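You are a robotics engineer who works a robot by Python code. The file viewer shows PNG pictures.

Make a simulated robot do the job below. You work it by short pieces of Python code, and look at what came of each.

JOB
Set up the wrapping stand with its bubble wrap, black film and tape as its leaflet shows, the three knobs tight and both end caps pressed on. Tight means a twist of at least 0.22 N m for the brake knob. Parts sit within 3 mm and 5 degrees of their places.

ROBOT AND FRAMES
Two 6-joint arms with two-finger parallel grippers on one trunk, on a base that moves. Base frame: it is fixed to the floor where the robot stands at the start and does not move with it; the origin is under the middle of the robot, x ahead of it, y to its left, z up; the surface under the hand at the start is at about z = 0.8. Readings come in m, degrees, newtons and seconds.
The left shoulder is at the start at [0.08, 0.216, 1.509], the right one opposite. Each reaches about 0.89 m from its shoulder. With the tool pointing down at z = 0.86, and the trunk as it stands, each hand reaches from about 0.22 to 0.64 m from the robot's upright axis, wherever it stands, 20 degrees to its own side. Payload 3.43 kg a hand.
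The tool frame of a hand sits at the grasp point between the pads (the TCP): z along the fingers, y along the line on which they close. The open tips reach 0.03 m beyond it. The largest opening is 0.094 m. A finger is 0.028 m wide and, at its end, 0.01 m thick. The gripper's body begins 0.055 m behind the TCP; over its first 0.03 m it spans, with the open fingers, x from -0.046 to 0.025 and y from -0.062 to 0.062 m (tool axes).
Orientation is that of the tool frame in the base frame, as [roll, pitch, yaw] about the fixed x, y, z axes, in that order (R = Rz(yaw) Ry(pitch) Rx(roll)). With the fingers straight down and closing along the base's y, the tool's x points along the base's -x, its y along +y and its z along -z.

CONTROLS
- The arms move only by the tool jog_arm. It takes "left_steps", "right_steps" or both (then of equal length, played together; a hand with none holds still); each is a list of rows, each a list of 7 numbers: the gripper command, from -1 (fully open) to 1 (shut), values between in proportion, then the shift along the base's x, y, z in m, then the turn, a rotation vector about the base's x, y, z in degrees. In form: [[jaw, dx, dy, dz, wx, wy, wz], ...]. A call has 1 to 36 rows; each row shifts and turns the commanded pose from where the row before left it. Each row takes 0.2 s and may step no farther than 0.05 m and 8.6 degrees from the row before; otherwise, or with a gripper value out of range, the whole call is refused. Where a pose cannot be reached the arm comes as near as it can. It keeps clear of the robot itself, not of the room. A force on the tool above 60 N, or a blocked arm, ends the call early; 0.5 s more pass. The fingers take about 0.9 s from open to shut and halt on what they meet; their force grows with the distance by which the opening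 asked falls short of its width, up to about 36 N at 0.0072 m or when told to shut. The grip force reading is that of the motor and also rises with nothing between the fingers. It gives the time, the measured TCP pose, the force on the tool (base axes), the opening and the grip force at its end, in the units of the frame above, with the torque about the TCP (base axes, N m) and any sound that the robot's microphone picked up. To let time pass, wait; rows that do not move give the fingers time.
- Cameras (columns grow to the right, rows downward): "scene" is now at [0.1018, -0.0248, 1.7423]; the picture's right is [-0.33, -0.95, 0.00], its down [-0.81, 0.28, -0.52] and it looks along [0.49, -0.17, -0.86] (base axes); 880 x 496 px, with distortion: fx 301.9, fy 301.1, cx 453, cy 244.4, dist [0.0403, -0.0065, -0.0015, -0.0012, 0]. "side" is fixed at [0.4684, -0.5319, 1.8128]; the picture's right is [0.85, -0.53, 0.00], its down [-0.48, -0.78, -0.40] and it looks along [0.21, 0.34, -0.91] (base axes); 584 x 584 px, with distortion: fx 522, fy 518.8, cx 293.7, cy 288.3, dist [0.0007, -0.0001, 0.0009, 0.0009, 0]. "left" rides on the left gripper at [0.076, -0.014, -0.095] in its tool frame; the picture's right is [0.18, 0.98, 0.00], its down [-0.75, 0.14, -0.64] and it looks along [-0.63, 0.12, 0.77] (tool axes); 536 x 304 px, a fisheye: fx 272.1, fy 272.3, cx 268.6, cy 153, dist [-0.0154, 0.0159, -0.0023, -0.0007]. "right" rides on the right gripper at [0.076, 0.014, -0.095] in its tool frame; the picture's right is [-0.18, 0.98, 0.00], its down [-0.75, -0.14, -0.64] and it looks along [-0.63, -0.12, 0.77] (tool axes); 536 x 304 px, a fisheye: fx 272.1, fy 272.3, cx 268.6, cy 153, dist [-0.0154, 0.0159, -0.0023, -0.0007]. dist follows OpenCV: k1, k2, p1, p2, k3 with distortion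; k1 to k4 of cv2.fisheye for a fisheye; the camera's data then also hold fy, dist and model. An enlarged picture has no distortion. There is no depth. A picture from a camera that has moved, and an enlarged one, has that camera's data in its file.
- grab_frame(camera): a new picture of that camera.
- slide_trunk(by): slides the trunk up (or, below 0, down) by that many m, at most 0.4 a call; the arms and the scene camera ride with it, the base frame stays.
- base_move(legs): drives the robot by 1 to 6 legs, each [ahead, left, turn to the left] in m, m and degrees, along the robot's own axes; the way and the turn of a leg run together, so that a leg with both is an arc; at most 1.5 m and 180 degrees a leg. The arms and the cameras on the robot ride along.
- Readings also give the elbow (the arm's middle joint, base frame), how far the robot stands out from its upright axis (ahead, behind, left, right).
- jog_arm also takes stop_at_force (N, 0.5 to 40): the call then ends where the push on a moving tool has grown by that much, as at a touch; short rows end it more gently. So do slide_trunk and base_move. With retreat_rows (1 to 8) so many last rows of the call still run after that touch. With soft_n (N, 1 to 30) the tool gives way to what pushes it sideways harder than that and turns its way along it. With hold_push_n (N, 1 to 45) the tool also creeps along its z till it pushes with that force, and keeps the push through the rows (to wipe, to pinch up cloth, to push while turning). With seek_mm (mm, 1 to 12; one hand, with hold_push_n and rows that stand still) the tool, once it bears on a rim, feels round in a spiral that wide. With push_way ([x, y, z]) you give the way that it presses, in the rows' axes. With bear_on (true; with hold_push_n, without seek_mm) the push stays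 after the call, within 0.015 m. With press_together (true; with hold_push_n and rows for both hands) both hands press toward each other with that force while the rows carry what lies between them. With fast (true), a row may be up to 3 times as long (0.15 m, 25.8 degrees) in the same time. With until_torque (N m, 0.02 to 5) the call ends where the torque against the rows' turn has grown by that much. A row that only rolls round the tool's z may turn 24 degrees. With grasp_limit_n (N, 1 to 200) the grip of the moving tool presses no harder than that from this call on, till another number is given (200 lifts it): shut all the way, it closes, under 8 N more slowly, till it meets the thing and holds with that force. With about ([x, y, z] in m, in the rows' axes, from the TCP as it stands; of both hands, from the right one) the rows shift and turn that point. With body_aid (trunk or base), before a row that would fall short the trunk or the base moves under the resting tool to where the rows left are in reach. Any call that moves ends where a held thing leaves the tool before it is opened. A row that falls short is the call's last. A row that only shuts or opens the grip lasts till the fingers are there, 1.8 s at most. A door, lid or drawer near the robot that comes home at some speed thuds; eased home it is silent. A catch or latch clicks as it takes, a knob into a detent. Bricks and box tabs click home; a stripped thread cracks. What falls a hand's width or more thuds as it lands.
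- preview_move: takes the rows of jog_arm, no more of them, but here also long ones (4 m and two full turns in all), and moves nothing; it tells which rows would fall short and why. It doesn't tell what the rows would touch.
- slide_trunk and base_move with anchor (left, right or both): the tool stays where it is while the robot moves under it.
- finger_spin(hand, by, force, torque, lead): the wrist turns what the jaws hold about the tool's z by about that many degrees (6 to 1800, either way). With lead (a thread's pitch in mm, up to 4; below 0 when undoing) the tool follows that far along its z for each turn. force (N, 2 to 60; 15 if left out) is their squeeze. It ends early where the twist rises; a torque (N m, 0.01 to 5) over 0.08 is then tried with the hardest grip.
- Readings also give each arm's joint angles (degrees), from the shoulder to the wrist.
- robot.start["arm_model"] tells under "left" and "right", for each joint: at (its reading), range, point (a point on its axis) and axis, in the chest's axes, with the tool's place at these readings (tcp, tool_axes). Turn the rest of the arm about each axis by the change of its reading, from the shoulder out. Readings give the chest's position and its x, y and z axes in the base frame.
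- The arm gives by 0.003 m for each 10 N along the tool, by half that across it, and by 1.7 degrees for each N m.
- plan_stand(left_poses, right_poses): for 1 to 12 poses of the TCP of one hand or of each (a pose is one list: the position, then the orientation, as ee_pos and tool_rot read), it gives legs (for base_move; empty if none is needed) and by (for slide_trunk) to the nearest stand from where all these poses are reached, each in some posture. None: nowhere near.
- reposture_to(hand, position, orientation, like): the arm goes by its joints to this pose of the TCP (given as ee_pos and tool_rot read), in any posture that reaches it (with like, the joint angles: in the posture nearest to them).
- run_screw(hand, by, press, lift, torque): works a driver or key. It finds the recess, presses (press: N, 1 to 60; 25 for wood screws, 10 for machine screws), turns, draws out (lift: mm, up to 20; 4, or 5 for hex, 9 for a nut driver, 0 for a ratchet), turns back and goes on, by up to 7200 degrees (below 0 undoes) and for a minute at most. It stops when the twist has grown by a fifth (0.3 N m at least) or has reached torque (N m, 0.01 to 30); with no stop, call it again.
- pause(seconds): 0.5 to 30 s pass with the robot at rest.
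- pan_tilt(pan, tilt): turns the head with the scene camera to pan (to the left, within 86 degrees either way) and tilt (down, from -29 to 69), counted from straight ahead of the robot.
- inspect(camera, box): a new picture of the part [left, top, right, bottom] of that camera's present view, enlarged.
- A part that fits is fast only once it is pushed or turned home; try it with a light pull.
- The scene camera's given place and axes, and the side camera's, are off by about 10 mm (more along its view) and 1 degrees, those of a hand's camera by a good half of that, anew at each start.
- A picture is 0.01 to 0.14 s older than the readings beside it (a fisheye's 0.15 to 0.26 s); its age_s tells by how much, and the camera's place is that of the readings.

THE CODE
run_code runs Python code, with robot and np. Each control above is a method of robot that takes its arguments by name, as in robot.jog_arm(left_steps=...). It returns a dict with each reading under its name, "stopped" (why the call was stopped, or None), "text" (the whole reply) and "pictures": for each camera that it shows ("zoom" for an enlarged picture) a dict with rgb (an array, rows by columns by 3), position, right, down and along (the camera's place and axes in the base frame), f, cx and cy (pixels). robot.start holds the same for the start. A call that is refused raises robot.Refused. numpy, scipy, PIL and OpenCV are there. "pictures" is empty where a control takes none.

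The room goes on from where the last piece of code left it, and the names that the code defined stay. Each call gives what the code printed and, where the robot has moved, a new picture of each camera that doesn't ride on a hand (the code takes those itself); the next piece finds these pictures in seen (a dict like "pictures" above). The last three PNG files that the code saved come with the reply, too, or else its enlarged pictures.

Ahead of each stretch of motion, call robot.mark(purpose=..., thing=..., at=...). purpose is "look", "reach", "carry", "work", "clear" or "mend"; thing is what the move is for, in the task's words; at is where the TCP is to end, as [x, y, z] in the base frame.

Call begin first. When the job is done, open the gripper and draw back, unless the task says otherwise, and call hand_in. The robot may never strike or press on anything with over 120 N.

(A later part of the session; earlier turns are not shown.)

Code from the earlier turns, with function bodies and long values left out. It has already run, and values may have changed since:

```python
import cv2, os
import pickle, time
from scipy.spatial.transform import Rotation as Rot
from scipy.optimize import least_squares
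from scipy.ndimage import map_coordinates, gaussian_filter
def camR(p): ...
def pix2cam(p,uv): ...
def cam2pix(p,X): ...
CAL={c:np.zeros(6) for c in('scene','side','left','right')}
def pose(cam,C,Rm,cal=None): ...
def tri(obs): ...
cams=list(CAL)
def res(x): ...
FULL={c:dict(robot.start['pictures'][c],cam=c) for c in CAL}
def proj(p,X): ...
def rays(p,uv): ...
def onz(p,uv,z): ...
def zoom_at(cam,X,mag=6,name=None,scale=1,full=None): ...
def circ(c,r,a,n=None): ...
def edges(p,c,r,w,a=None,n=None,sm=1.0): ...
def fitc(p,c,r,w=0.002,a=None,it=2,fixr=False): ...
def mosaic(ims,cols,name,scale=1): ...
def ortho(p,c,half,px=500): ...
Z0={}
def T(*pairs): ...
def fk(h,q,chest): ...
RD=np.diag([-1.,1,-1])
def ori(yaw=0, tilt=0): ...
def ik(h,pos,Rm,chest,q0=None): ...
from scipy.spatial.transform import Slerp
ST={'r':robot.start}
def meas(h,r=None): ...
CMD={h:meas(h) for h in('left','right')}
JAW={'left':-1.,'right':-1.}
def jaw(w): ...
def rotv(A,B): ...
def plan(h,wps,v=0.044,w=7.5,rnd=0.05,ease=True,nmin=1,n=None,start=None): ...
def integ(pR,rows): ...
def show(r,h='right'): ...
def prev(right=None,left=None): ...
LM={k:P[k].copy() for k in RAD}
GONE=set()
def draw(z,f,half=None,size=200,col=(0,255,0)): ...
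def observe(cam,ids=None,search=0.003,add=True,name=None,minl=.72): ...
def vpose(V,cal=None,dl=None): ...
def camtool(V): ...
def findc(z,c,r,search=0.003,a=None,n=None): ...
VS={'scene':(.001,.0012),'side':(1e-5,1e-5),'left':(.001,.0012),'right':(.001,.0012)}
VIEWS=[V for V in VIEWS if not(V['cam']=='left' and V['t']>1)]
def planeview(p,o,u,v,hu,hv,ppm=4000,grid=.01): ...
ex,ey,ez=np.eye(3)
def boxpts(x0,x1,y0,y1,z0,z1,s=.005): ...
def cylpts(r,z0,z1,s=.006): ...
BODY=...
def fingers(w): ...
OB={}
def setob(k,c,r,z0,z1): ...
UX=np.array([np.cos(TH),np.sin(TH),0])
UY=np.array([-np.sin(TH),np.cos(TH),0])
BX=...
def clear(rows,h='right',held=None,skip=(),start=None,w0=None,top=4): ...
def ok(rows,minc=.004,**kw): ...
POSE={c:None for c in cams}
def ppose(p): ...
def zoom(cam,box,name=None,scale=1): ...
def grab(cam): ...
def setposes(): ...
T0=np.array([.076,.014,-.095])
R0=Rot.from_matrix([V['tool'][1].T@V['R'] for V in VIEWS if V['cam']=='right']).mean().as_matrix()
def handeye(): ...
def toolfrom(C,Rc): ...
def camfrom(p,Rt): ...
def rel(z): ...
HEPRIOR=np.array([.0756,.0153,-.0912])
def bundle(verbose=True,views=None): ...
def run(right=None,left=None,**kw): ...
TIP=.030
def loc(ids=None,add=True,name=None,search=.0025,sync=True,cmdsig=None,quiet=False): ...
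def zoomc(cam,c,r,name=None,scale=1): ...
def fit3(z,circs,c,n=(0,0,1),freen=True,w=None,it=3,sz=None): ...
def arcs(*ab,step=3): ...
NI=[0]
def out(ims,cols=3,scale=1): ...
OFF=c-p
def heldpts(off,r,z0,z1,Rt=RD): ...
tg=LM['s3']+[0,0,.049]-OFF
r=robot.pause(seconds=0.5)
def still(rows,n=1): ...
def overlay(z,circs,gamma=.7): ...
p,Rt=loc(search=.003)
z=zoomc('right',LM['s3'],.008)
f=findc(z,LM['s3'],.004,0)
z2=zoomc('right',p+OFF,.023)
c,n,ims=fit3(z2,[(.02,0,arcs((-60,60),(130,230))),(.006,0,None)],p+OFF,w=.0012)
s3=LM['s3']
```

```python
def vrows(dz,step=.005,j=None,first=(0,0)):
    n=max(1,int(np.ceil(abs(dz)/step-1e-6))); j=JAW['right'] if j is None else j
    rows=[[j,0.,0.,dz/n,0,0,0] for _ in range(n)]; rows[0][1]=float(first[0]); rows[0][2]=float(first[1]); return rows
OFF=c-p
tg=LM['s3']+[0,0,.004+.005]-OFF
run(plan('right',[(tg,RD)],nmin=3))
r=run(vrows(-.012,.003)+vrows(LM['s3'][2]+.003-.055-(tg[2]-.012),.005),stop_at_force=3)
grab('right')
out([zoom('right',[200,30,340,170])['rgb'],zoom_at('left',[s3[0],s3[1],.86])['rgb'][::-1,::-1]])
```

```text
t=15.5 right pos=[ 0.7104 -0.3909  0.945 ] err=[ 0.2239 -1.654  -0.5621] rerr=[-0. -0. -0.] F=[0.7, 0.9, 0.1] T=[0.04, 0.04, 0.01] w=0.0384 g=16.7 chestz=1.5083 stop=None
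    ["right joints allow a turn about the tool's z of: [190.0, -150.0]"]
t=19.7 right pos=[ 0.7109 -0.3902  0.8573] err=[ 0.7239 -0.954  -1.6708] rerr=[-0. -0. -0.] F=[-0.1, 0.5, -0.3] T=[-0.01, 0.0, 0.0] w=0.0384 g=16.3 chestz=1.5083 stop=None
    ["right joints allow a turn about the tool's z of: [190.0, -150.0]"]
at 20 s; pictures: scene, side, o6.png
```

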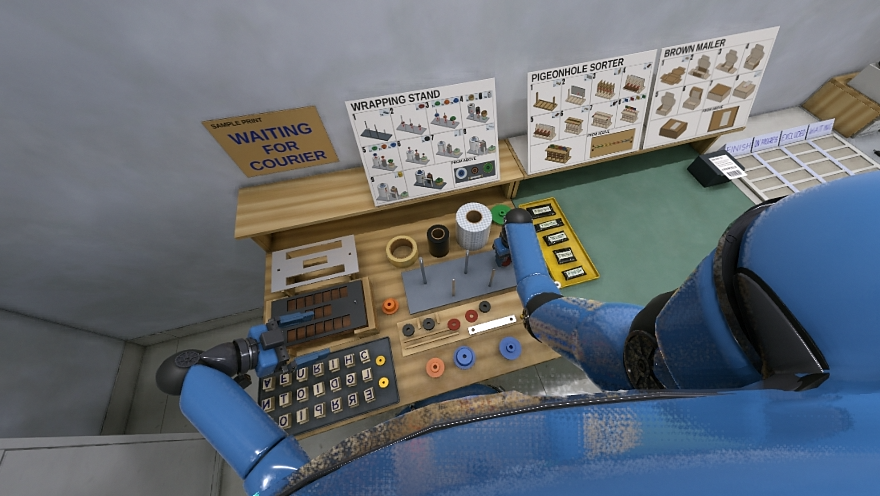

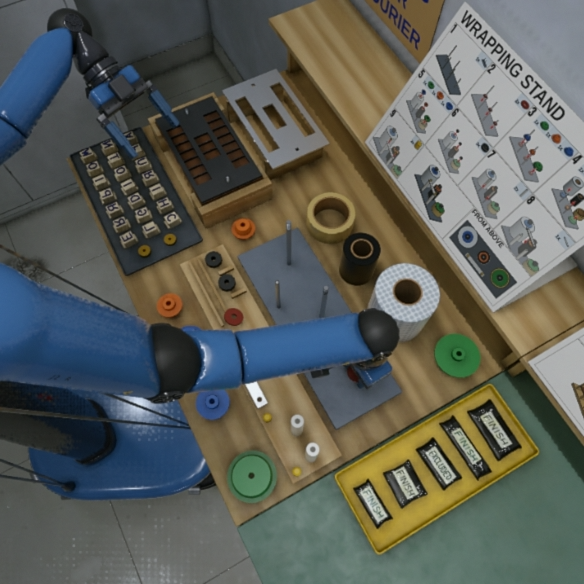

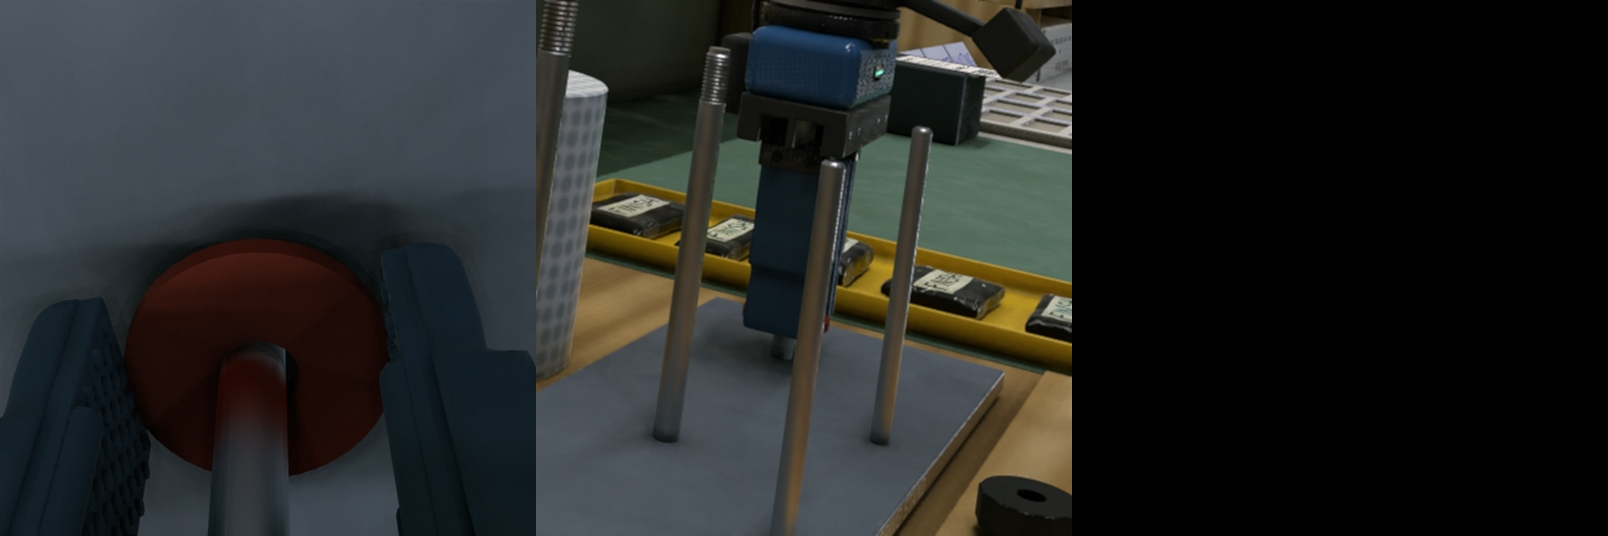

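```python
ZP=.8137
ROD={k:[.005,ZP+.008,LM[k][2]-.02] for k in('s1','s2','s3')}; ROD.update({k:[.004,ZP+.008,LM[k][2]-.004] for k in('p1','p2')})
def rodfit(z,xy,r,z0,z1,search=.002):
    C,Rm=ppose(z); h=np.array([xy[0]-C[0],xy[1]-C[1],0]); D=np.linalg.norm(h); h/=D; u=np.array([-h[1],h[0],0]); rp=r*D/np.sqrt(D*D-r*r)
    st=.00004; g=np.arange(-rp-search-.0006,rp+search+.0006,st); zz=np.linspace(z0,z1,30); X=np.array([xy[0],xy[1],0])+g[None,:,None]*u+zz[:,None,None]*ez
    uv=proj(z,X.reshape(-1,3)).reshape(30,len(g),2); H,W=z['rgb'].shape[:2]
    if uv.min()<1 or uv[...,0].max()>W-2 or uv[...,1].max()>H-2: return None
    if '_s1' not in z: z['_s1']=[gaussian_filter(z['rgb'][...,k].astype(float),1) for k in range(3)]
    S=np.stack([map_coordinates(im,[uv[...,1],uv[...,0]],order=1) for im in z['_s1']],-1)
    G=np.sqrt(np.linalg.norm(np.gradient(gaussian_filter(S,(1,2,0)),axis=1),axis=-1)).mean(0)**2
    ss=np.arange(-search,search,st); sc=np.sqrt(np.interp(ss-rp,g,G)*np.interp(ss+rp,g,G)); s0=ss[sc.argmax()]; e=[];q=[]
    for sg in(-1,1):
        m=np.where(np.abs(g-(s0+sg*rp))<.0004)[0]; i=m[G[m].argmax()]; e.append(g[i]); q.append(G[i]/np.median(G) if m[0]<i<m[-1] else 0)
    mid=(e[0]+e[1])/2; X=np.array([xy[0],xy[1],(z0+z1)/2])+mid*u; d=(X-C)@Rm
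    im=cv2.resize((255*(S/255)**.7).astype(np.uint8),(200,60))
    for t in e: cv2.line(im,(int((t-g[0])/(g[-1]-g[0])*200),0),(int((t-g[0])/(g[-1]-g[0])*200),20),(0,255,0),1)
    return dict(d=d/np.linalg.norm(d),mid=mid,dw=(e[1]-e[0])-2*rp,q=min(q),im=im,D=D)
def rodobs(cam,ks=None,search=.002):
    full=FULL[cam]; H,W=full['rgb'].shape[:2]; C,Rm=ppose(full); o=[];ims=[]
    for k in ks or ROD:
        r,a,b=ROD[k]
        if b-a<.008: continue
        n=max(1,int(round((b-a)/.03))); zs=np.linspace(a,b,n+1)
        for z0,z1 in zip(zs[:-1],zs[1:]):
            X=np.array([[*LM[k][:2],z0],[*LM[k][:2],z1]]); v=(X-C)@Rm
            if v[:,2].min()<.03: continue
            uv=proj(full,X)
            if uv.min()<6 or uv[:,0].max()>W-6 or uv[:,1].max()>H-6: continue
            m=uv.mean(0); h=max(np.abs(uv-m).max()+(r+search+.002)/v[:,2].min()*full['f'],W/12)
            z=zoom(cam,[max(0,m[0]-h),max(0,m[1]-h),min(W,m[0]+h),min(H,m[1]+h)]); f=rodfit(z,LM[k],r,z0,z1,search)
            if f is None: continue
            good=abs(f['dw'])<.0003 and f['q']>2.5; im=np.vstack([f['im'],np.zeros((20,200,3),np.uint8)])
            cv2.putText(im,f"{k} {z0:.2f} {f['mid']*1000:.2f} {f['dw']*1000:.2f} {f['q']:.0f}",(2,74),0,.45,(0,255,0) if good else (255,0,0),1); ims.append(im)
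            if good: o.append((k,f['d']))
    return o,ims
def loc(ids=None,add=True,name=None,search=.003,sync=True,cmdsig=.001,quiet=False,rods=True):
    pr,Rr=meas('right'); pc,Rcm=CMD['right']; POSE['right']=camfrom((pr+pc)/2 if cmdsig else pr,Rr)
    V=observe('right',ids,search=search,add=False,name=name)
    ks=list(V['ob']); X=np.array([LM[k] for k in ks]).reshape(-1,3); D=np.array([V['ob'][k][0] for k in ks]).reshape(-1,3)
    Cr,Rcr=pose('right',V['C'],V['R']); wk=np.array([(2 if k[0] in 'pw' else 1)*(3 if k in('tape','film','bub') else 1) for k in ks]); ro=[]
    def f(x,split=False):
        p=pr+x[:3];Rt=Rot.from_rotvec(x[3:]).as_matrix()@Rr; C,Rc=camfrom(p,Rt); v=(X-C)@Rc; ds=np.linalg.norm(v,axis=1)[:,None]; e=(v/ds-D)*ds
        er=[]
        for k,d in ro: d=Rc@d; h=LM[k]-C; er.append((d[0]*h[1]-d[1]*h[0])/np.hypot(d[0],d[1]))
        er=np.array(er)
        if split: return np.linalg.norm(e,axis=1),er
        o=[(e/(wk[:,None]*np.hypot(.00008,ds*.0002))).ravel(),er/.00018,x[:3]/.0011,x[3:]/.0015,(C-Cr)/.0013,Rot.from_matrix(Rc@Rcr.T).as_rotvec()/.0012]
        if cmdsig: o+=[(p-pc)/cmdsig,np.radians(rotv(Rcm,Rt))/.002]
        return np.concatenate(o)
    for it in range(2 if rods else 1):
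        s=least_squares(f,np.zeros(6),loss='soft_l1',f_scale=1.5,x_scale=.001); p=pr+s.x[:3];Rt=Rot.from_rotvec(s.x[3:]).as_matrix()@Rr
        POSE['right']=camfrom(p,Rt); FULL['right']['pose']=POSE['right']
        if it==0 and rods:
            o,ims=rodobs('right'); ro+=o
            if name and ims: mosaic(ims,8,'r'+name)
    e,er=f(s.x,True); sd=np.sqrt(np.diag(np.linalg.inv(s.jac.T@s.jac)))[:3]*1000
    if not quiet: print('loc',p,'sd',sd.round(2),'cmd-vis',((pc-p)*1000).round(1),rotv(Rt,Rcm).round(2),'read-vis',((pr-p)*1000).round(1),' '.join(f'{k}:{q*1000:.2f}' for k,q in zip(ks,e)),'| rods',' '.join(f'{k}:{q*1000:.2f}' for (k,_),q in zip(ro,er)))
    for k,q in zip(ks,e):
        if q>.0008: del V['ob'][k]
    V['rods']=ro
    if add and len(V['ob'])>=2: VIEWS.append(V)
    if sync: CMD['right']=(p,Rt)
    ST['vis']=(p,Rt); return p,Rt
ROD['s3'][1]=.84
p,Rt=loc(name='a3.png',add=False,sync=False)
print((p+OFF-LM['s3'])*1000)
```

```text
loc [ 0.7104 -0.3884  0.8601] sd [0.23 0.12 0.39] cmd-vis [-0.3 -0.9 -1.1] [-0.03 -0.04  0.05] read-vis [ 0.5 -1.8 -2.8] film:0.32 | rods s2:0.04 s3:0.01 s3:0.05
[  0.2615   0.89   -76.4871]
at 20 s; pictures: a3.png, ra3.png
```

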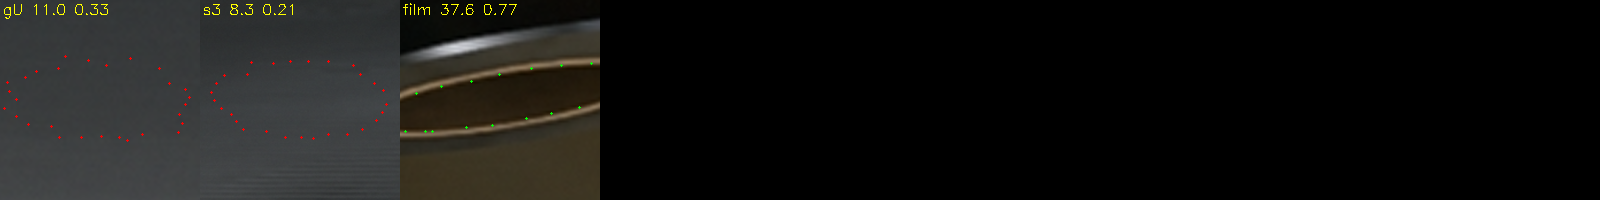

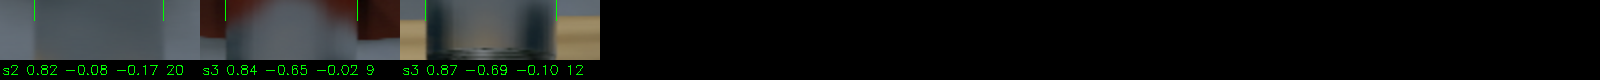

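```python
POSE['side']=vpose([V for V in VIEWS if V['cam']=='side'][0])
for k in OB:
    if k in LM: OB[k]=[(LM[k][:2].copy(),r,z0,z1-.0015) for c,r,z0,z1 in OB[k]]
ZTR=.8068
zs=dict(Z0['w2','side']); zs['pose']=POSE['side']; zs={k:v for k,v in zs.items() if not k.startswith('_')}
w1=np.array([.5668,-.1555,.8185])
za=zoomc('scene',w1,.022); zb=zoomc('left',w1,.022)
c1,n1,ims=fit3([zs,za,zb],[(.02,0,None)],w1,n=(.3,-.15,1),w=.003,it=4)
c1,n1,ims=fit3([zs,za,zb],[(.02,0,None),(.006,0,None)],c1,n=n1,w=.001)
print(n1,np.degrees(np.arccos(n1[2])),np.degrees(np.arctan2(n1[1],n1[0])))
out(ims)
zc=zoom_at('scene',[.56,-.2,.81])
out([planeview(zc,np.array([.56,-.2,.812]),-ey,-ex,.16,.07,5000)])
```

```text
fit c [ 0.5676 -0.1553  0.8168] tilt xy deg [18.42 -0.95] inl [0.95, 0.79, 0.83]
fit c [ 0.5676 -0.1553  0.8168] tilt xy deg [18.42 -0.98] inl [0.95, 0.96, 0.81, 0.91, 0.83, 0.77]
[ 0.3215 -0.0171  0.9468] 18.781428755596224 -3.040843026982842
at 20 s; pictures: none, as the robot has not moved
```

View /workdir/runs/start0/o8.png

```text
read_image /workdir/runs/start0/o8.png failed: ret.returncode=1, ret.stderr=b'convert: the picture is 4800x700 pixels; each side may be at most 4096\n'
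```

```python
def out(ims,cols=3,scale=1):
    NI[0]+=1; mosaic(ims,min(cols,len(ims)),f'o{NI[0]}.png',scale); time.sleep(.05)
out([planeview(zc,np.array([.56,-.2,.812]),-ey,-ex,.16,.07,5000)])
out(ims)
```

```text
at 20 s; pictures: o9.png
```

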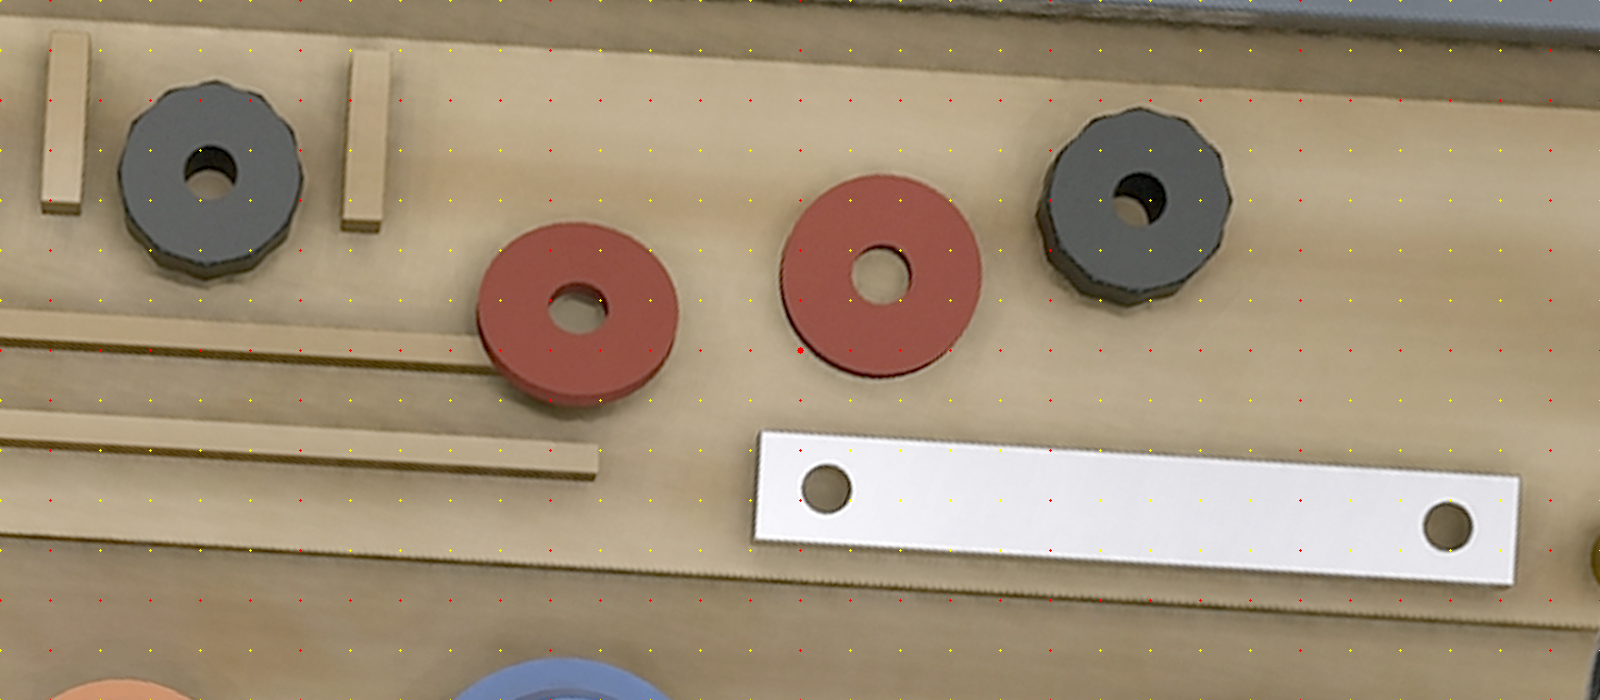

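```python
hb=(LM['h1']+LM['h2'])/2*[1,1,0]
BX['bar']=(hb,(-.011,.011),(-.076,.076),(.8,.812))
BX['rail1']=(np.array([.5598,-.14,0]),(-.0035,.0035),(-.02,.142),(.8,.815))
BX['rail2']=(np.array([.5378,-.159,0]),(-.0035,.0035),(0,.162),(.8,.815))
BX['rail3']=(np.array([.603,-.1128,0]),(-.018,.018),(-.004,.004),(.8,.815))
BX['rail4']=(np.array([.6066,-.0535,0]),(-.018,.018),(-.004,.004),(.8,.815))
BX['plate']=(np.array([.7204,-.2509,0]),(-.087,.062),(-.212,.212),(.8,ZP))
OB['w1']=[(c1[:2],.02,.8,.823)]
def dist_at(p,Rm,w,skip=(),held=None):
    X=np.vstack([BODY,fingers(w)]+([held] if held is not None else []))@Rm.T+p; res={}
    for k,cs in OB.items():
        if k in skip: continue
        for c,rad,z0,z1 in cs:
            a=np.hypot(X[:,0]-c[0],X[:,1]-c[1])-rad; b=np.maximum(X[:,2]-z1,z0-X[:,2]); res[k]=min(res.get(k,9),(np.hypot(np.maximum(a,0),np.maximum(b,0))+np.minimum(np.maximum(a,b),0)).min())
    for k,(o,a,b,c) in BX.items():
        if k in skip: continue
        Q=np.column_stack([(X-o)@UX,(X-o)@UY,X[:,2]]); e=np.maximum(np.array([a[0],b[0],c[0]])-Q,Q-np.array([a[1],b[1],c[1]])); res[k]=(np.linalg.norm(np.maximum(e,0),axis=1)+np.minimum(e.max(1),0)).min()
    return [(k,round(d*1000,1)) for k,d in sorted(res.items(),key=lambda kv:kv[1])[:3]]
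w2=LM['w2']
for yaw in(-25,-30,-35,-40,-45,-50):
    for o in(-.004,0,.004):
        Rm=ori(yaw); print(yaw,o,dist_at(np.array([w2[0],w2[1],.837])-Rm[:,0]*o+Rm[:,1]*.001,Rm,.047))
```

```text
-25 -0.004 [('w1', np.float64(2.5)), ('k3', np.float64(3.4)), ('bar', np.float64(3.9))]
-25 0 [('k3', np.float64(-0.5)), ('w1', np.float64(5.5)), ('bar', np.float64(7.6))]
-25 0.004 [('k3', np.float64(-4.2)), ('w1', np.float64(8.7)), ('bar', np.float64(11.3))]
-30 -0.004 [('bar', np.float64(1.8)), ('w1', np.float64(4.0)), ('k3', np.float64(6.1))]
-30 0 [('k3', np.float64(2.2)), ('bar', np.float64(5.4)), ('w1', np.float64(7.4))]
-30 0.004 [('k3', np.float64(-1.8)), ('bar', np.float64(8.9)), ('w1', np.float64(11.0))]
-35 -0.004 [('bar', np.float64(-0.0)), ('w1', np.float64(6.1)), ('k3', np.float64(9.1))]
-35 0 [('bar', np.float64(3.4)), ('k3', np.float64(5.1)), ('w1', np.float64(9.9))]
-35 0.004 [('k3', np.float64(1.1)), ('bar', np.float64(6.8)), ('w1', np.float64(13.7))]
-40 -0.004 [('bar', np.float64(-1.6)), ('w1', np.float64(8.7)), ('k3', np.float64(11.8))]
-40 0 [('bar', np.float64(1.6)), ('k3', np.float64(7.8)), ('w1', np.float64(12.6))]
-40 0.004 [('k3', np.float64(3.8)), ('bar', np.float64(4.8)), ('w1', np.float64(16.6))]
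-45 -0.004 [('bar', np.float64(-2.9)), ('w1', np.float64(11.6)), ('k3', np.float64(14.3))]
-45 0 [('bar', np.float64(0.1)), ('k3', np.float64(10.3)), ('w1', np.float64(15.6))]
-45 0.004 [('bar', np.float64(3.0)), ('k3', np.float64(6.3)), ('w1', np.float64(19.6))]
-50 -0.004 [('bar', np.float64(-4.0)), ('w1', np.float64(14.7)), ('k3', np.float64(16.5))]
-50 0 [('bar', np.float64(-1.2)), ('k3', np.float64(12.5)), ('w1', np.float64(18.7))]
-50 0.004 [('bar', np.float64(1.5)), ('k3', np.float64(8.5)), ('plate', np.float64(20.3))]
at 20 s; pictures: none, as the robot has not moved
```

```python
CMD['right']=(p,RD.copy())
Rg=ori(-37); G2=np.array([w2[0],w2[1],ZTR+.0007+TIP])-Rg[:,0]*.001+Rg[:,1]*.001
j=jaw(.047)
robot.mark(purpose='clear',thing='washer',at=[p[0],p[1],.985])
run([[j,0.,0,0,0,0,0]])
rows=still(plan('right',[([p[0],p[1],.995],RD),([G2[0],G2[1],.995],Rg),(G2+[0,0,.018],Rg)],rnd=[.045,.05]))
if ok(rows,w0=.047,skip=('s3',)) and clear(rows[2:],w0=.047,start=integ(CMD['right'],rows[:2])[-1])>.004:
    robot.mark(purpose='reach',thing='washer',at=G2.tolist())
    run(rows)
    p,Rt=loc()
    print('to go',(G2-p)*1000)
    out([zoom('right',[180,10,360,190])['rgb'],zoom_at('side',[s3[0],s3[1],.82])['rgb']])
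```

```text
t=20.5 right pos=[ 0.7106 -0.3888  0.8581] err=[ 0.1624 -0.444  -1.9751] rerr=[-0.  0. -0.] F=[0.0, 0.7, 0.3] T=[0.02, -0.01, 0.02] w=0.0472 g=0.0 chestz=1.5083 stop=None
    ["right joints allow a turn about the tool's z of: [190.0, -150.0]"]
14 rows; clearance mm: [('k3', 5, 12), ('w1', 12, 13), ('bar', 14, 13), ('plate', 22, 0)]
preview: every row is in reach
12 rows; clearance mm: [('k3', 5, 10), ('w1', 12, 11), ('bar', 14, 11), ('s3', 18, 0)]
t=23.7 right pos=[ 0.5801 -0.2177  0.8531] err=[ 2.3813 -1.1832 -2.4   ] rerr=[-0.   0.1 -0.1] F=[-0.2, 0.1, -0.5] T=[0.03, -0.02, 0.01] w=0.0472 g=0.1 chestz=1.5083 stop=None
    ["right joints allow a turn about the tool's z of: [120.0, -210.0]"]
loc [ 0.5788 -0.2159  0.8524] sd [0.07 0.08 0.16] cmd-vis [-1.1 -0.7  3.1] [ 0.03 -0.25  0.04] read-vis [ 1.3 -1.8  0.7] bU:0.09 gL:0.14 h1:0.12 h2:0.13 w2:0.00 | rods s1:0.04 p1:-0.11 p1:-0.13
to go [ -1.1045  -0.664  -14.9125]
at 24 s; pictures: scene, side, o11.png
```

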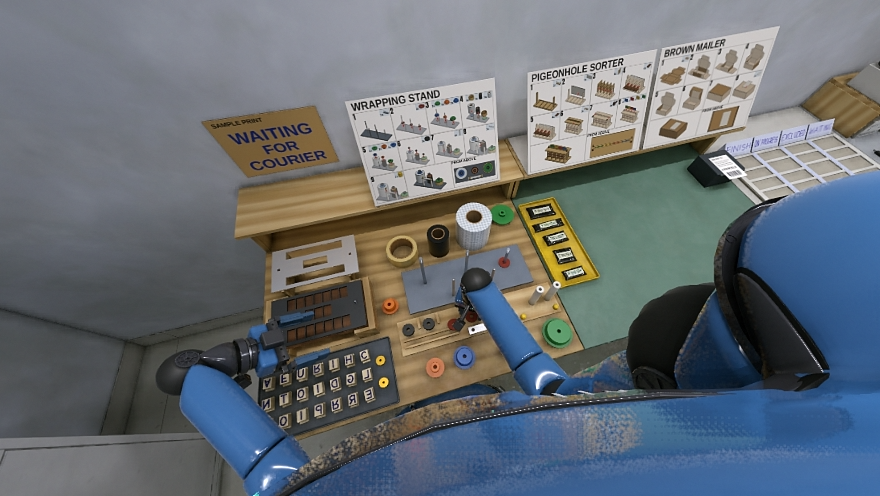

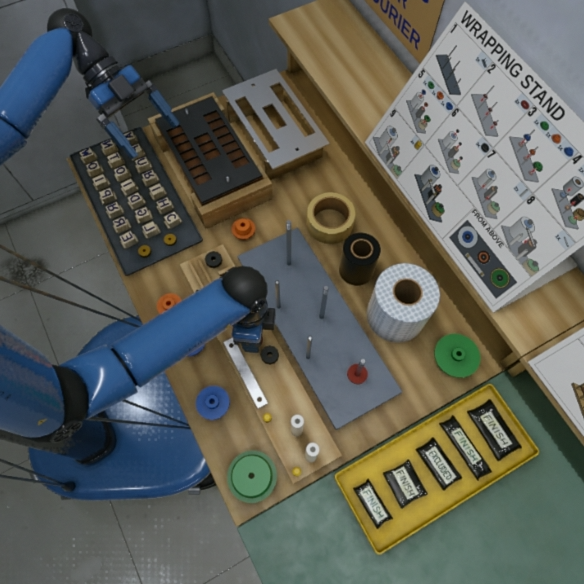

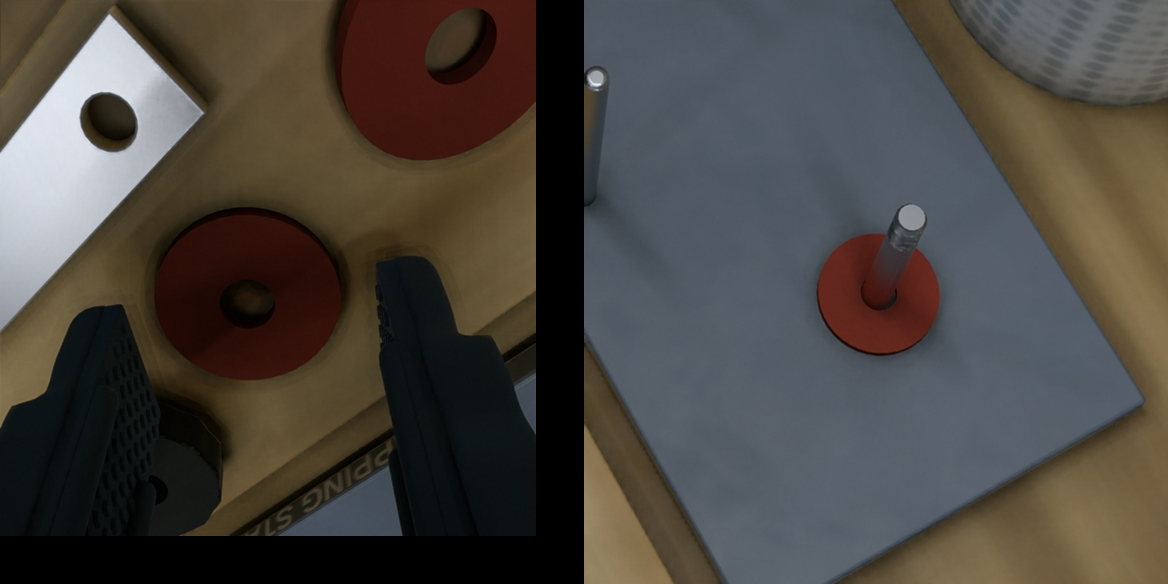

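```python
def fl(rows): return [[float(x) for x in r] for r in rows]
j=JAW['right']; d=(G2-p)
rows=fl([[j,d[0]*.7,d[1]*.7,-.011,0,0,0],[j,0,0,-.0025,0,0,0],[j,0,0,-.0012,0,0,0],[j,0,0,-.001,0,0,0],[j,0,0,-.001,0,0,0],[1,0,0,.0003,0,0,0]])
r=run(rows,stop_at_force=2.5,retreat_rows=1,grasp_limit_n=20)
print(r['text'])
```

```text
t=26.1 right pos=[ 0.5782 -0.2179  0.8365] err=[ 0.1499 -1.5824  0.4875] rerr=[-0.1 -0.1 -0.1] F=[-0.2, 0.4, 0.2] T=[0.0, 0.05, 0.02] w=0.039 g=18.2 chestz=1.5083 stop=None
    ["right joints allow a turn about the tool's z of: [120.0, -210.0]"]
time_s: 26.1
left_ee_pos: [0.5965, 0.1948, 1.0194]
left_tool_rot: [-179.9, 52.2, 104.1]
left_ft_force: [0.5, 0.3, -0.2]
left_ft_torque: [-0.02, -0.03, 0.01]
left_grip_width: 0.0939
left_finger_force: 0.1
left_joint angles: [33.8, -6.3, 0.0, 103.4, 52.3, -109.8, -96.6]
left_elbow: [0.2902, 0.174, 1.1435]
right_ee_pos: [0.5782, -0.2179, 0.8365]
right_tool_rot: [-179.8, -0.1, 142.9]
right_ft_force: [-0.2, 0.4, 0.2]
right_ft_torque: [0.0, 0.05, 0.02]
right_grip_width: 0.039
right_finger_force: 18.2
right_joint angles: [-7.7, -8.1, 0.0, 85.9, -0.1, -78.0, 44.6]
right_elbow: [0.2784, -0.2558, 1.1436]
right joints allow a turn about the tool's z of: [120.0, -210.0]
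trunk travel left (down, up): [-0.84, 0.0]
robot x, y, heading: [0.2149, -0.0397, -0.2]
stands out: [0.446, 0.387, 0.454, 0.344]
chest position: [0.2136, -0.0402, 1.5083]
chest axes: [[1.0, -0.0018, -0.0001], [0.0018, 1.0, 0.0], [0.0001, 0.0, 1.0]]
head pan, tilt: [-19.0, 59.0]
at 26 s; pictures: scene, side
```

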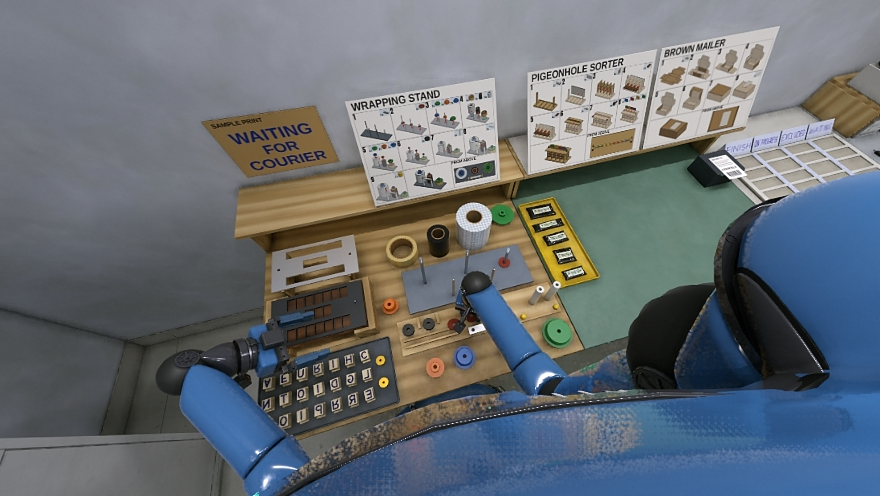

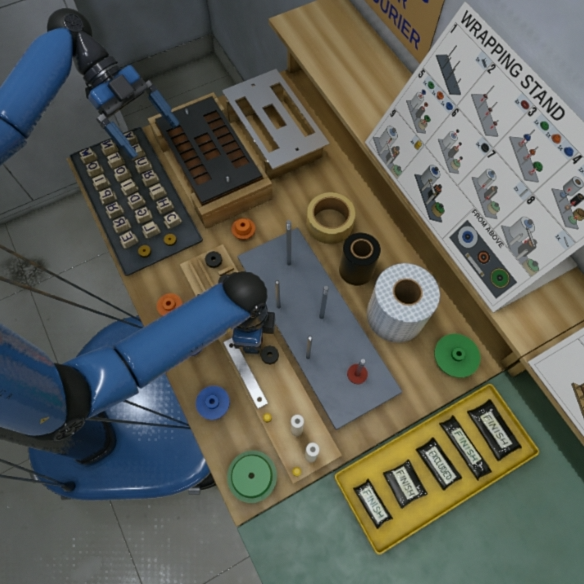

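```python
def plan(h,wps,v=0.044,w=7.5,rnd=0.05,ein=(.35,.75),eout=(.75,.45,.18),start=None):
    p0,R0_=start or CMD[h]; K=[(np.array(p0),R0_,JAW[h],v)]
    for x in wps:
        K.append((np.array(x[0],float),K[-1][1] if len(x)<2 or x[1] is None else x[1],K[-1][2] if len(x)<3 or x[2] is None else x[2],x[3] if len(x)>3 else v))
    m=len(K)-1; Ls=[np.linalg.norm(K[i+1][0]-K[i][0]) for i in range(m)]
    sl=Slerp(np.arange(m+1),Rot.from_matrix([k[1] for k in K])); u=np.linspace(0,m,200*m+1)
    lin=lambda t:np.column_stack([np.interp(t,np.arange(m+1),[k[0][j] for k in K]) for j in range(3)])
    X=lin(u)
    for i in range(1,m):
        r=rnd[i-1] if hasattr(rnd,'__len__') else rnd
        if r<=0 or min(Ls[i-1],Ls[i])<1e-6: continue
        a=min(r/Ls[i-1],.5 if i>1 else .85);b=min(r/Ls[i],.5 if i<m-1 else .85);A,B=lin(np.array([i-a,i+b]));sel=(u>=i-a)&(u<=i+b)
        t=np.where(u[sel]<=i,.5*(u[sel]-(i-a))/a,.5+.5*(u[sel]-i)/b)[:,None]; X[sel]=(1-t)**2*A+2*t*(1-t)*K[i][0]+t**2*B
    Rs=sl(u); seg=np.minimum(u[:-1].astype(int),m-1); vs=np.array([K[i+1][3] for i in seg])
    ds=np.maximum(np.linalg.norm(np.diff(X,axis=0),axis=1)/vs,np.degrees((Rs[1:]*Rs[:-1].inv()).magnitude())/w)+1e-9
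    S=np.r_[0,np.cumsum(ds)]; ein=list(ein);eout=list(eout)
    if S[-1]<1.2: ein=ein[1:];eout=eout[1:]
    mid=max(0,int(np.ceil(S[-1]-sum(ein)-sum(eout)-1e-6))); wt=np.array(ein+[1]*mid+eout); N=len(wt)
    uu=np.interp(np.r_[0,np.cumsum(wt)]/wt.sum()*S[-1],S,u); uu[-1]=m
    Xs=np.column_stack([np.interp(uu,u,X[:,j]) for j in range(3)]); Rm=sl(uu).as_matrix()
    J=[K[min(int(np.ceil(t-1e-9)),m)][2] for t in uu]
    return [[float(J[i+1])]+[float(x) for x in np.r_[Xs[i+1]-Xs[i],rotv(Rm[i],Rm[i+1])]] for i in range(N)]
def yawof(Rt): return np.degrees(np.arctan2(-Rt[0,1],Rt[1,1]))
def tarcs(Rt,*ab): return arcs(*ab)+np.radians(yawof(Rt))
def washer(p,Rt,c0,n0=(0,0,1)):
    z=zoomc('right',c0,.024); return fit3(z,[(.02,0,tarcs(Rt,(-60,60),(130,230))),(.006,0,None)],c0,n=n0,w=.0015)
GONE.add('w2')
p,Rt=loc()
c,n,ims=washer(p,Rt,np.array([*(p[:2]+Rt[:2,0]*((LM['w2']-p)@Rt[:,0])),.811]))
OT=Rt.T@(c-p); print('offset tool',OT*1000)
HP=cylpts(.02,0,.004,.005)+OT
tg=LM['s2']+[0,0,.012]-RD@OT
rows=still(plan('right',[([p[0],p[1],tg[2]+.025],None),(tg+[0,0,.025],RD),(tg,RD,None,.012)],rnd=[.06,.025]))
if ok(rows,held=HP,minc=.0) :
    robot.mark(purpose='carry',thing='washer',at=(LM['s2']+[0,0,-.052]).tolist())
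    run(rows)
    p,Rt=loc(name='a4.png',sync=False)
    c,n,ims=washer(p,Rt,p+Rt@OT); print('offset tool',Rt.T@(c-p)*1000,'to spindle',(LM['s2']-c)*1000)
    out(ims+[FULL['right']['rgb'],zoom_at('left',LM['s2']+[0,0,.02])['rgb'][::-1,::-1]])
```

```text
loc [ 0.5772 -0.2169  0.8354] sd [0.07 0.1  0.16] cmd-vis [0.9 0.6 0.6] [ 0.01 -0.03  0.01] read-vis [ 1.  -1.   1.1] bU:0.06 h1:0.08 h2:0.05 | rods p1:-0.08
fit c [ 0.5768 -0.2163  0.8102] tilt xy deg [-0.03  0.01] inl [1.0, 0.97]
offset tool [ 0.5689  0.3875 25.1763]
15 rows; clearance mm: [('bar', 5, 0), ('k3', 6, 0), ('w1', 13, 0), ('s2', 16, 13)]
preview: every row is in reach
t=29.2 right pos=[ 0.7204 -0.2526  1.0008] err=[-0.5917 -1.3575  0.6693] rerr=[ 0.4 -0.  -0.1] F=[0.4, -0.6, -0.1] T=[-0.01, 0.0, -0.01] w=0.039 g=18.3 chestz=1.5083 stop=None
    ["right joints allow a turn about the tool's z of: [170.0, -170.0]"]
loc [ 0.7203 -0.2509  1.0041] sd [0.1  0.12 0.18] cmd-vis [ 0.7 -0.4 -3.9] [-0.28  0.1   0.04] read-vis [ 0.1 -1.7 -3.3] gU:0.17 s3:0.05 tape:0.22 | rods s1:0.12 s1:0.06 s1:0.00 s1:-0.06 s2:0.03 s2:-0.03 s2:-0.02 s2:-0.08 s3:-0.00 s3:-0.06
fit c [ 0.7198 -0.2504  0.9788] tilt xy deg [-0.24 -0.45] inl [0.99, 0.85]
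offset tool [ 0.5355  0.3553 25.2534] to spindle [  0.6196  -0.4716 -15.8532]
at 29 s; pictures: scene, side, a4.png, ra4.png, o12.png
```

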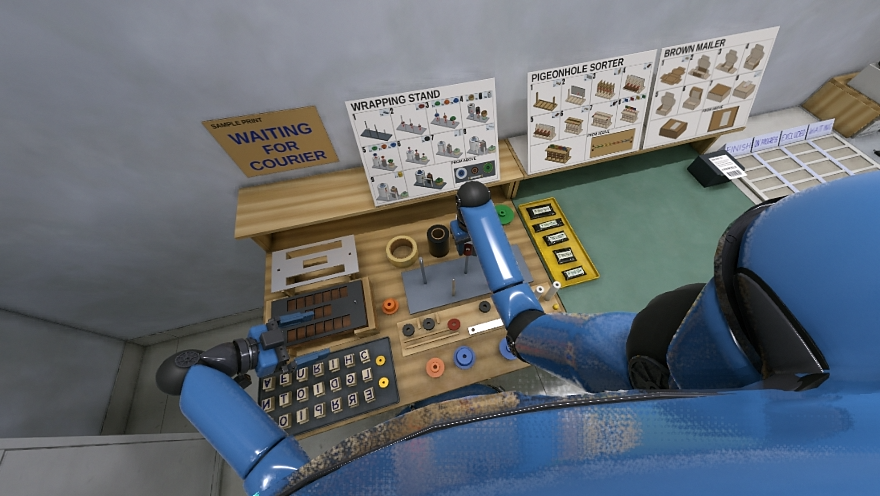

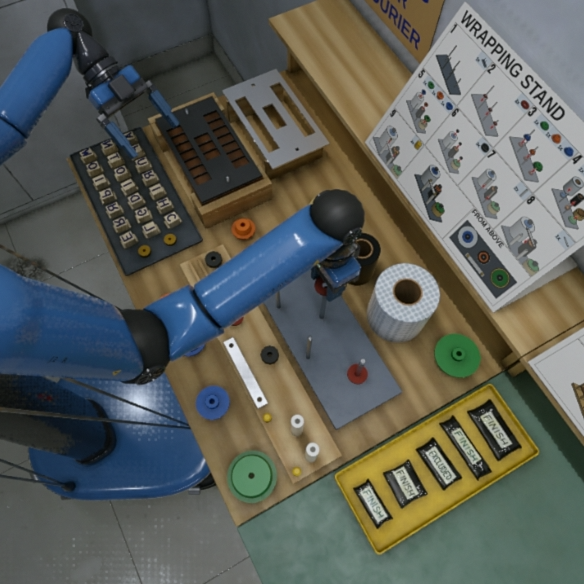

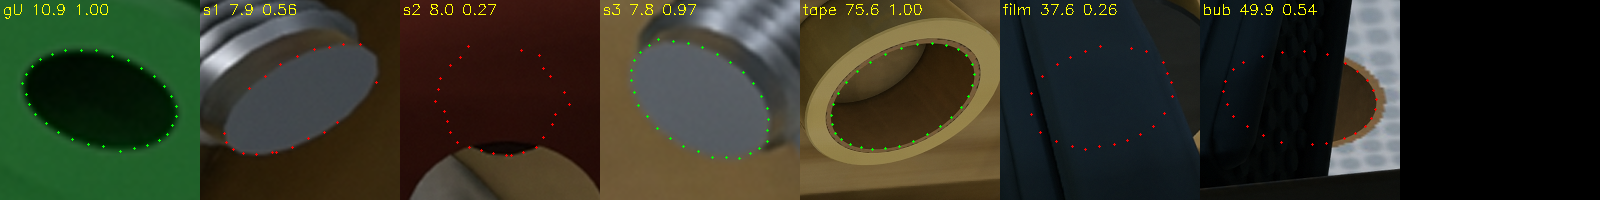

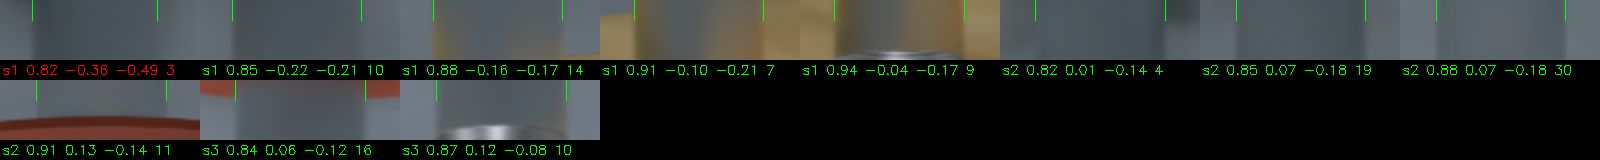

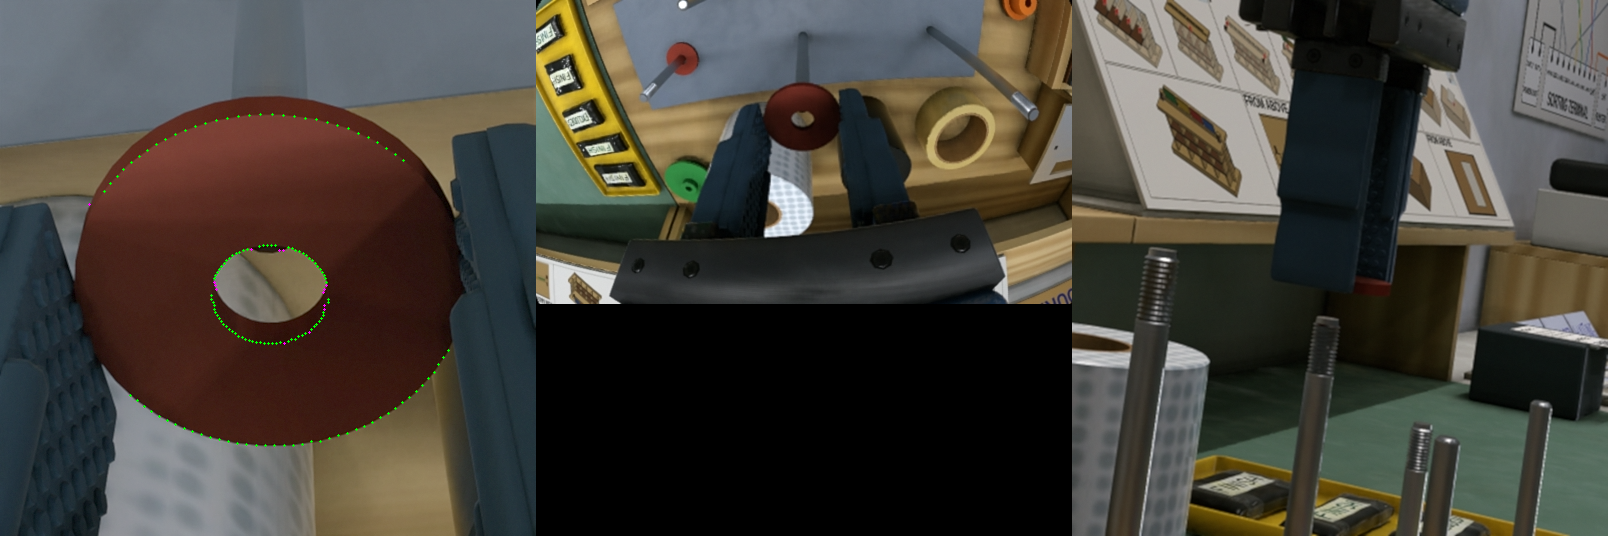

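```python
for V in VIEWS:
    if V['cam']=='right' and V['t'] in(7.8,14.0): V['k']=5
VIEWS[:]=[V for V in VIEWS if not(V['cam']=='right' and V['t']==14.0)]
def bundle(verbose=True,last=12):
    vs=[V for V in VIEWS if len(V['ob'])]; ks=sorted({k for V in vs for k in V['ob']}); ki={k:i for i,k in enumerate(ks)}
    n0=24;n1=n0+6*len(vs); L0=np.array([LM[k] for k in ks])
    pre=[(np.array([ki[k] for k in V['ob']]),np.array([o[0] for o in V['ob'].values()]),np.array([(2.2 if k[0] in 'pw' or k in('tape','film','bub') or (k[0]=='s' and V['cam']=='scene') else 1) for k in V['ob']]),np.array([ki[k] for k,d in V.get('rods',[])],int),np.array([d for k,d in V.get('rods',[])]).reshape(-1,3)) for V in vs]
    def fv(j,x,cal,X):
        V=vs[j]; dl=x[n0+6*j:n0+6*j+6]; C,Rm=vpose(V,cal,dl); ii,d,wk,ri,rd=pre[j]; v=(X[ii]-C)@Rm; ds=np.linalg.norm(v,axis=1)[:,None]
        e=(v/ds-d)*ds; o=[(e/(wk[:,None]*np.hypot(.00004,ds*(.00008 if V['cam'] in('scene','side') else .0002)))).ravel()]
        dd=rd@Rm.T; h=X[ri]-C; er=(dd[:,0]*h[:,1]-dd[:,1]*h[:,0])/np.hypot(dd[:,0],dd[:,1]); o.append(er/.0001)
        a,b=VS[V['cam']]; k=V.get('k',1); o.append(dl/np.r_[[a*1.3]*3,[b]*3]/k)
        if V['cam']=='right':
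            t,Rr=pose('right',T0,R0,cal); Rt=Rm@Rr.T; o+=[(C-Rt@t-V['tool'][0])/.001/k,Rot.from_matrix(Rt@V['tool'][1].T).as_rotvec()/.0015/k]
        return np.concatenate(o),e,er
    def f(x):
        cal={c:x[6*i:6*i+6] for i,c in enumerate(cams)}; X=x[n1:].reshape(-1,3); o=[fv(j,x,cal,X)[0] for j in range(len(vs))]
        for i,c in enumerate(cams):
            k=1 if c in('scene','side') else .55
            o+=[cal[c][:3]/(k*np.array([.006,.006,.01])),cal[c][3:]/(k*.012)]
        o.append((pose('right',T0,R0,cal)[0]-HEPRIOR)/np.array([.0004,.0002,.001])); o.append((X-L0).ravel()/.02)
        # knobs, cones and bar lie level
        for g in(('k1','k2','k3'),('bL','bU','oL','oU','gL','gU'),('h1','h2'),('p1','p2'),('r1','r2')):
            zz=np.array([X[ki[k],2] for k in g]); o.append((zz-zz.mean())/.0001)
        return np.concatenate(o)
    x0=np.r_[np.concatenate([CAL[c] for c in cams]),np.concatenate([V.get('dl',np.zeros(6)) for V in vs]),L0.ravel()]
    s=least_squares(f,x0,loss='soft_l1',f_scale=2,x_scale=.001,max_nfev=15)
    for i,c in enumerate(cams): CAL[c]=s.x[6*i:6*i+6]
    for j,V in enumerate(vs): V['dl']=s.x[n0+6*j:n0+6*j+6]
    for k in ks: LM[k]=s.x[n1+3*ki[k]:n1+3*ki[k]+3].copy()
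    setposes(); POSE['side']=vpose([V for V in VIEWS if V['cam']=='side'][0])
    if verbose:
        sd=np.sqrt(np.diag(np.linalg.inv(s.jac.T@s.jac)))
        print('handeye',handeye()[0],np.degrees(CAL['right'][3:]).round(2),'sd',np.degrees(sd[21:24]).round(2))
        for j,V in list(enumerate(vs))[-last:]:
            _,e,er=fv(j,s.x,CAL,s.x[n1:].reshape(-1,3)); n=np.linalg.norm(e,axis=1)*1000; o=''
            if V['cam']=='right':
                p,Rt=toolfrom(*vpose(V)); o=f"{p} read-vis {((V['tool'][0]-p)*1000).round(1)} dl {(V['dl'][:3]*1000).round(1)} {rotv(Rt,V['tool'][1]).round(2)}"
            print(V['cam'],V['t'],len(n),'med',np.median(n).round(2),[(k,round(float(q),1)) for k,q in zip(V['ob'],n) if q>.25],o)
        if verbose==2:
            for k in ks: print(k,LM[k],sum(k in V['ob'] for V in vs))
s2old=LM['s2'].copy()
t0=time.time(); bundle(2); print(time.time()-t0)
p,Rt=loc(add=False,sync=False); c,n,ims=washer(p,Rt,p+Rt@OT); d=LM['s2']-c; print('to spindle',d*1000)
```

```text
handeye [ 0.0757  0.0153 -0.091 ] [ 0.01  0.04 -0.44] sd [0.04 0.07 0.08]
side 0.0 21 med 0.03 [] 
left 0.0 7 med 0.03 [] 
right 0.0 12 med 0.04 [] [ 0.446  -0.3542  1.0218] read-vis [ 0.7 -0.3  1.1] dl [ 0.6 -1.1  0.3] [-0.02  0.06  0.05]
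scene 5.9 18 med 0.06 [] 
right 5.9 4 med 0.03 [] [ 0.6597 -0.3946  1.0215] read-vis [-1.5  0.5  2.4] dl [ 3.3  0.5 -1.1] [-0.05 -0.02  0.04]
left 5.9 8 med 0.03 [] 
right 7.8 4 med 0.02 [] [ 0.5789 -0.3272  0.8801] read-vis [-0.1  0.2 -0.6] dl [0.9 0.3 0.1] [-0.02 -0.21  0.04]
right 12.0 4 med 0.02 [] [ 0.5763 -0.3288  0.8365] read-vis [ 0.4 -0.1  1.2] dl [ 0.6 -0.8  1.8] [-0.   -0.06  0.11]
right 14.5 4 med 0.05 [] [ 0.7117 -0.3903  0.9843] read-vis [ 1.  -0.5 -0.4] dl [-0.2 -0.2  1.4] [ 0.05 -0.04  0.08]
right 23.7 5 med 0.03 [] [ 0.5791 -0.2167  0.8521] read-vis [ 1. -1.  1.] dl [-0.6 -0.4  0.5] [-0.   -0.13 -0.03]
right 26.1 3 med 0.02 [] [ 0.5774 -0.2177  0.8352] read-vis [ 0.8 -0.2  1.3] dl [-0.1  0.5  1.1] [-0.05 -0.06 -0.03]
right 29.2 3 med 0.02 [] [ 0.7207 -0.2514  1.0028] read-vis [-0.3 -1.2 -2. ] dl [ 0.4 -1.   4. ] [ 0.05  0.09 -0.01]
bL [ 0.467  -0.1533  0.8305] 5
bU [ 0.4467 -0.289   0.8306] 6
bub [ 0.8556 -0.3263  0.9255] 3
film [ 0.8462 -0.1971  0.9005] 5
gL [ 0.4427 -0.4432  0.8306] 4
gU [ 0.9018 -0.4639  0.8306] 6
h1 [ 0.5331 -0.2061  0.8124] 8
h2 [ 0.5256 -0.3298  0.8123] 7
k1 [ 0.5953 -0.0199  0.8236] 5
k2 [ 0.5927 -0.083   0.8236] 6
k3 [ 0.5875 -0.2659  0.8236] 8
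oL [0.6887 0.015  0.8306] 4
oU [ 0.4675 -0.0656  0.8305] 4
p1 [ 0.6571 -0.1855  0.9384] 3
p2 [ 0.6497 -0.3092  0.9384] 3
r1 [ 0.5553 -0.4168  0.9166] 3
r2 [ 0.5523 -0.4698  0.9166] 1
s1 [ 0.7288 -0.1116  0.9869] 3
s2 [ 0.7204 -0.2513  0.962 ] 5
s3 [ 0.7122 -0.3891  0.9101] 3
tape [ 0.8626 -0.07    0.8484] 6
w2 [ 0.5763 -0.2173  0.8106] 5
w3 [ 0.5775 -0.3296  0.8107] 6
7.267702341079712
loc [ 0.7207 -0.2514  1.0028] sd [0.08 0.12 0.08] cmd-vis [ 0.3  0.1 -2.7] [-0.33  0.06  0.1 ] read-vis [-0.3 -1.2 -2. ] gU:0.03 s1:0.03 s3:0.02 tape:0.21 | rods s1:-0.00 s1:0.00 s1:-0.02 s1:-0.04 s2:0.05 s2:-0.04 s2:-0.09 s2:-0.06 s3:0.04 s3:-0.01
fit c [ 0.72   -0.2509  0.9776] tilt xy deg [-0.17 -0.48] inl [0.99, 0.85]
to spindle [  0.4371  -0.4604 -15.607 ]
at 29 s; pictures: 406_zoom.png, 407_zoom.png, 408_zoom.png
```

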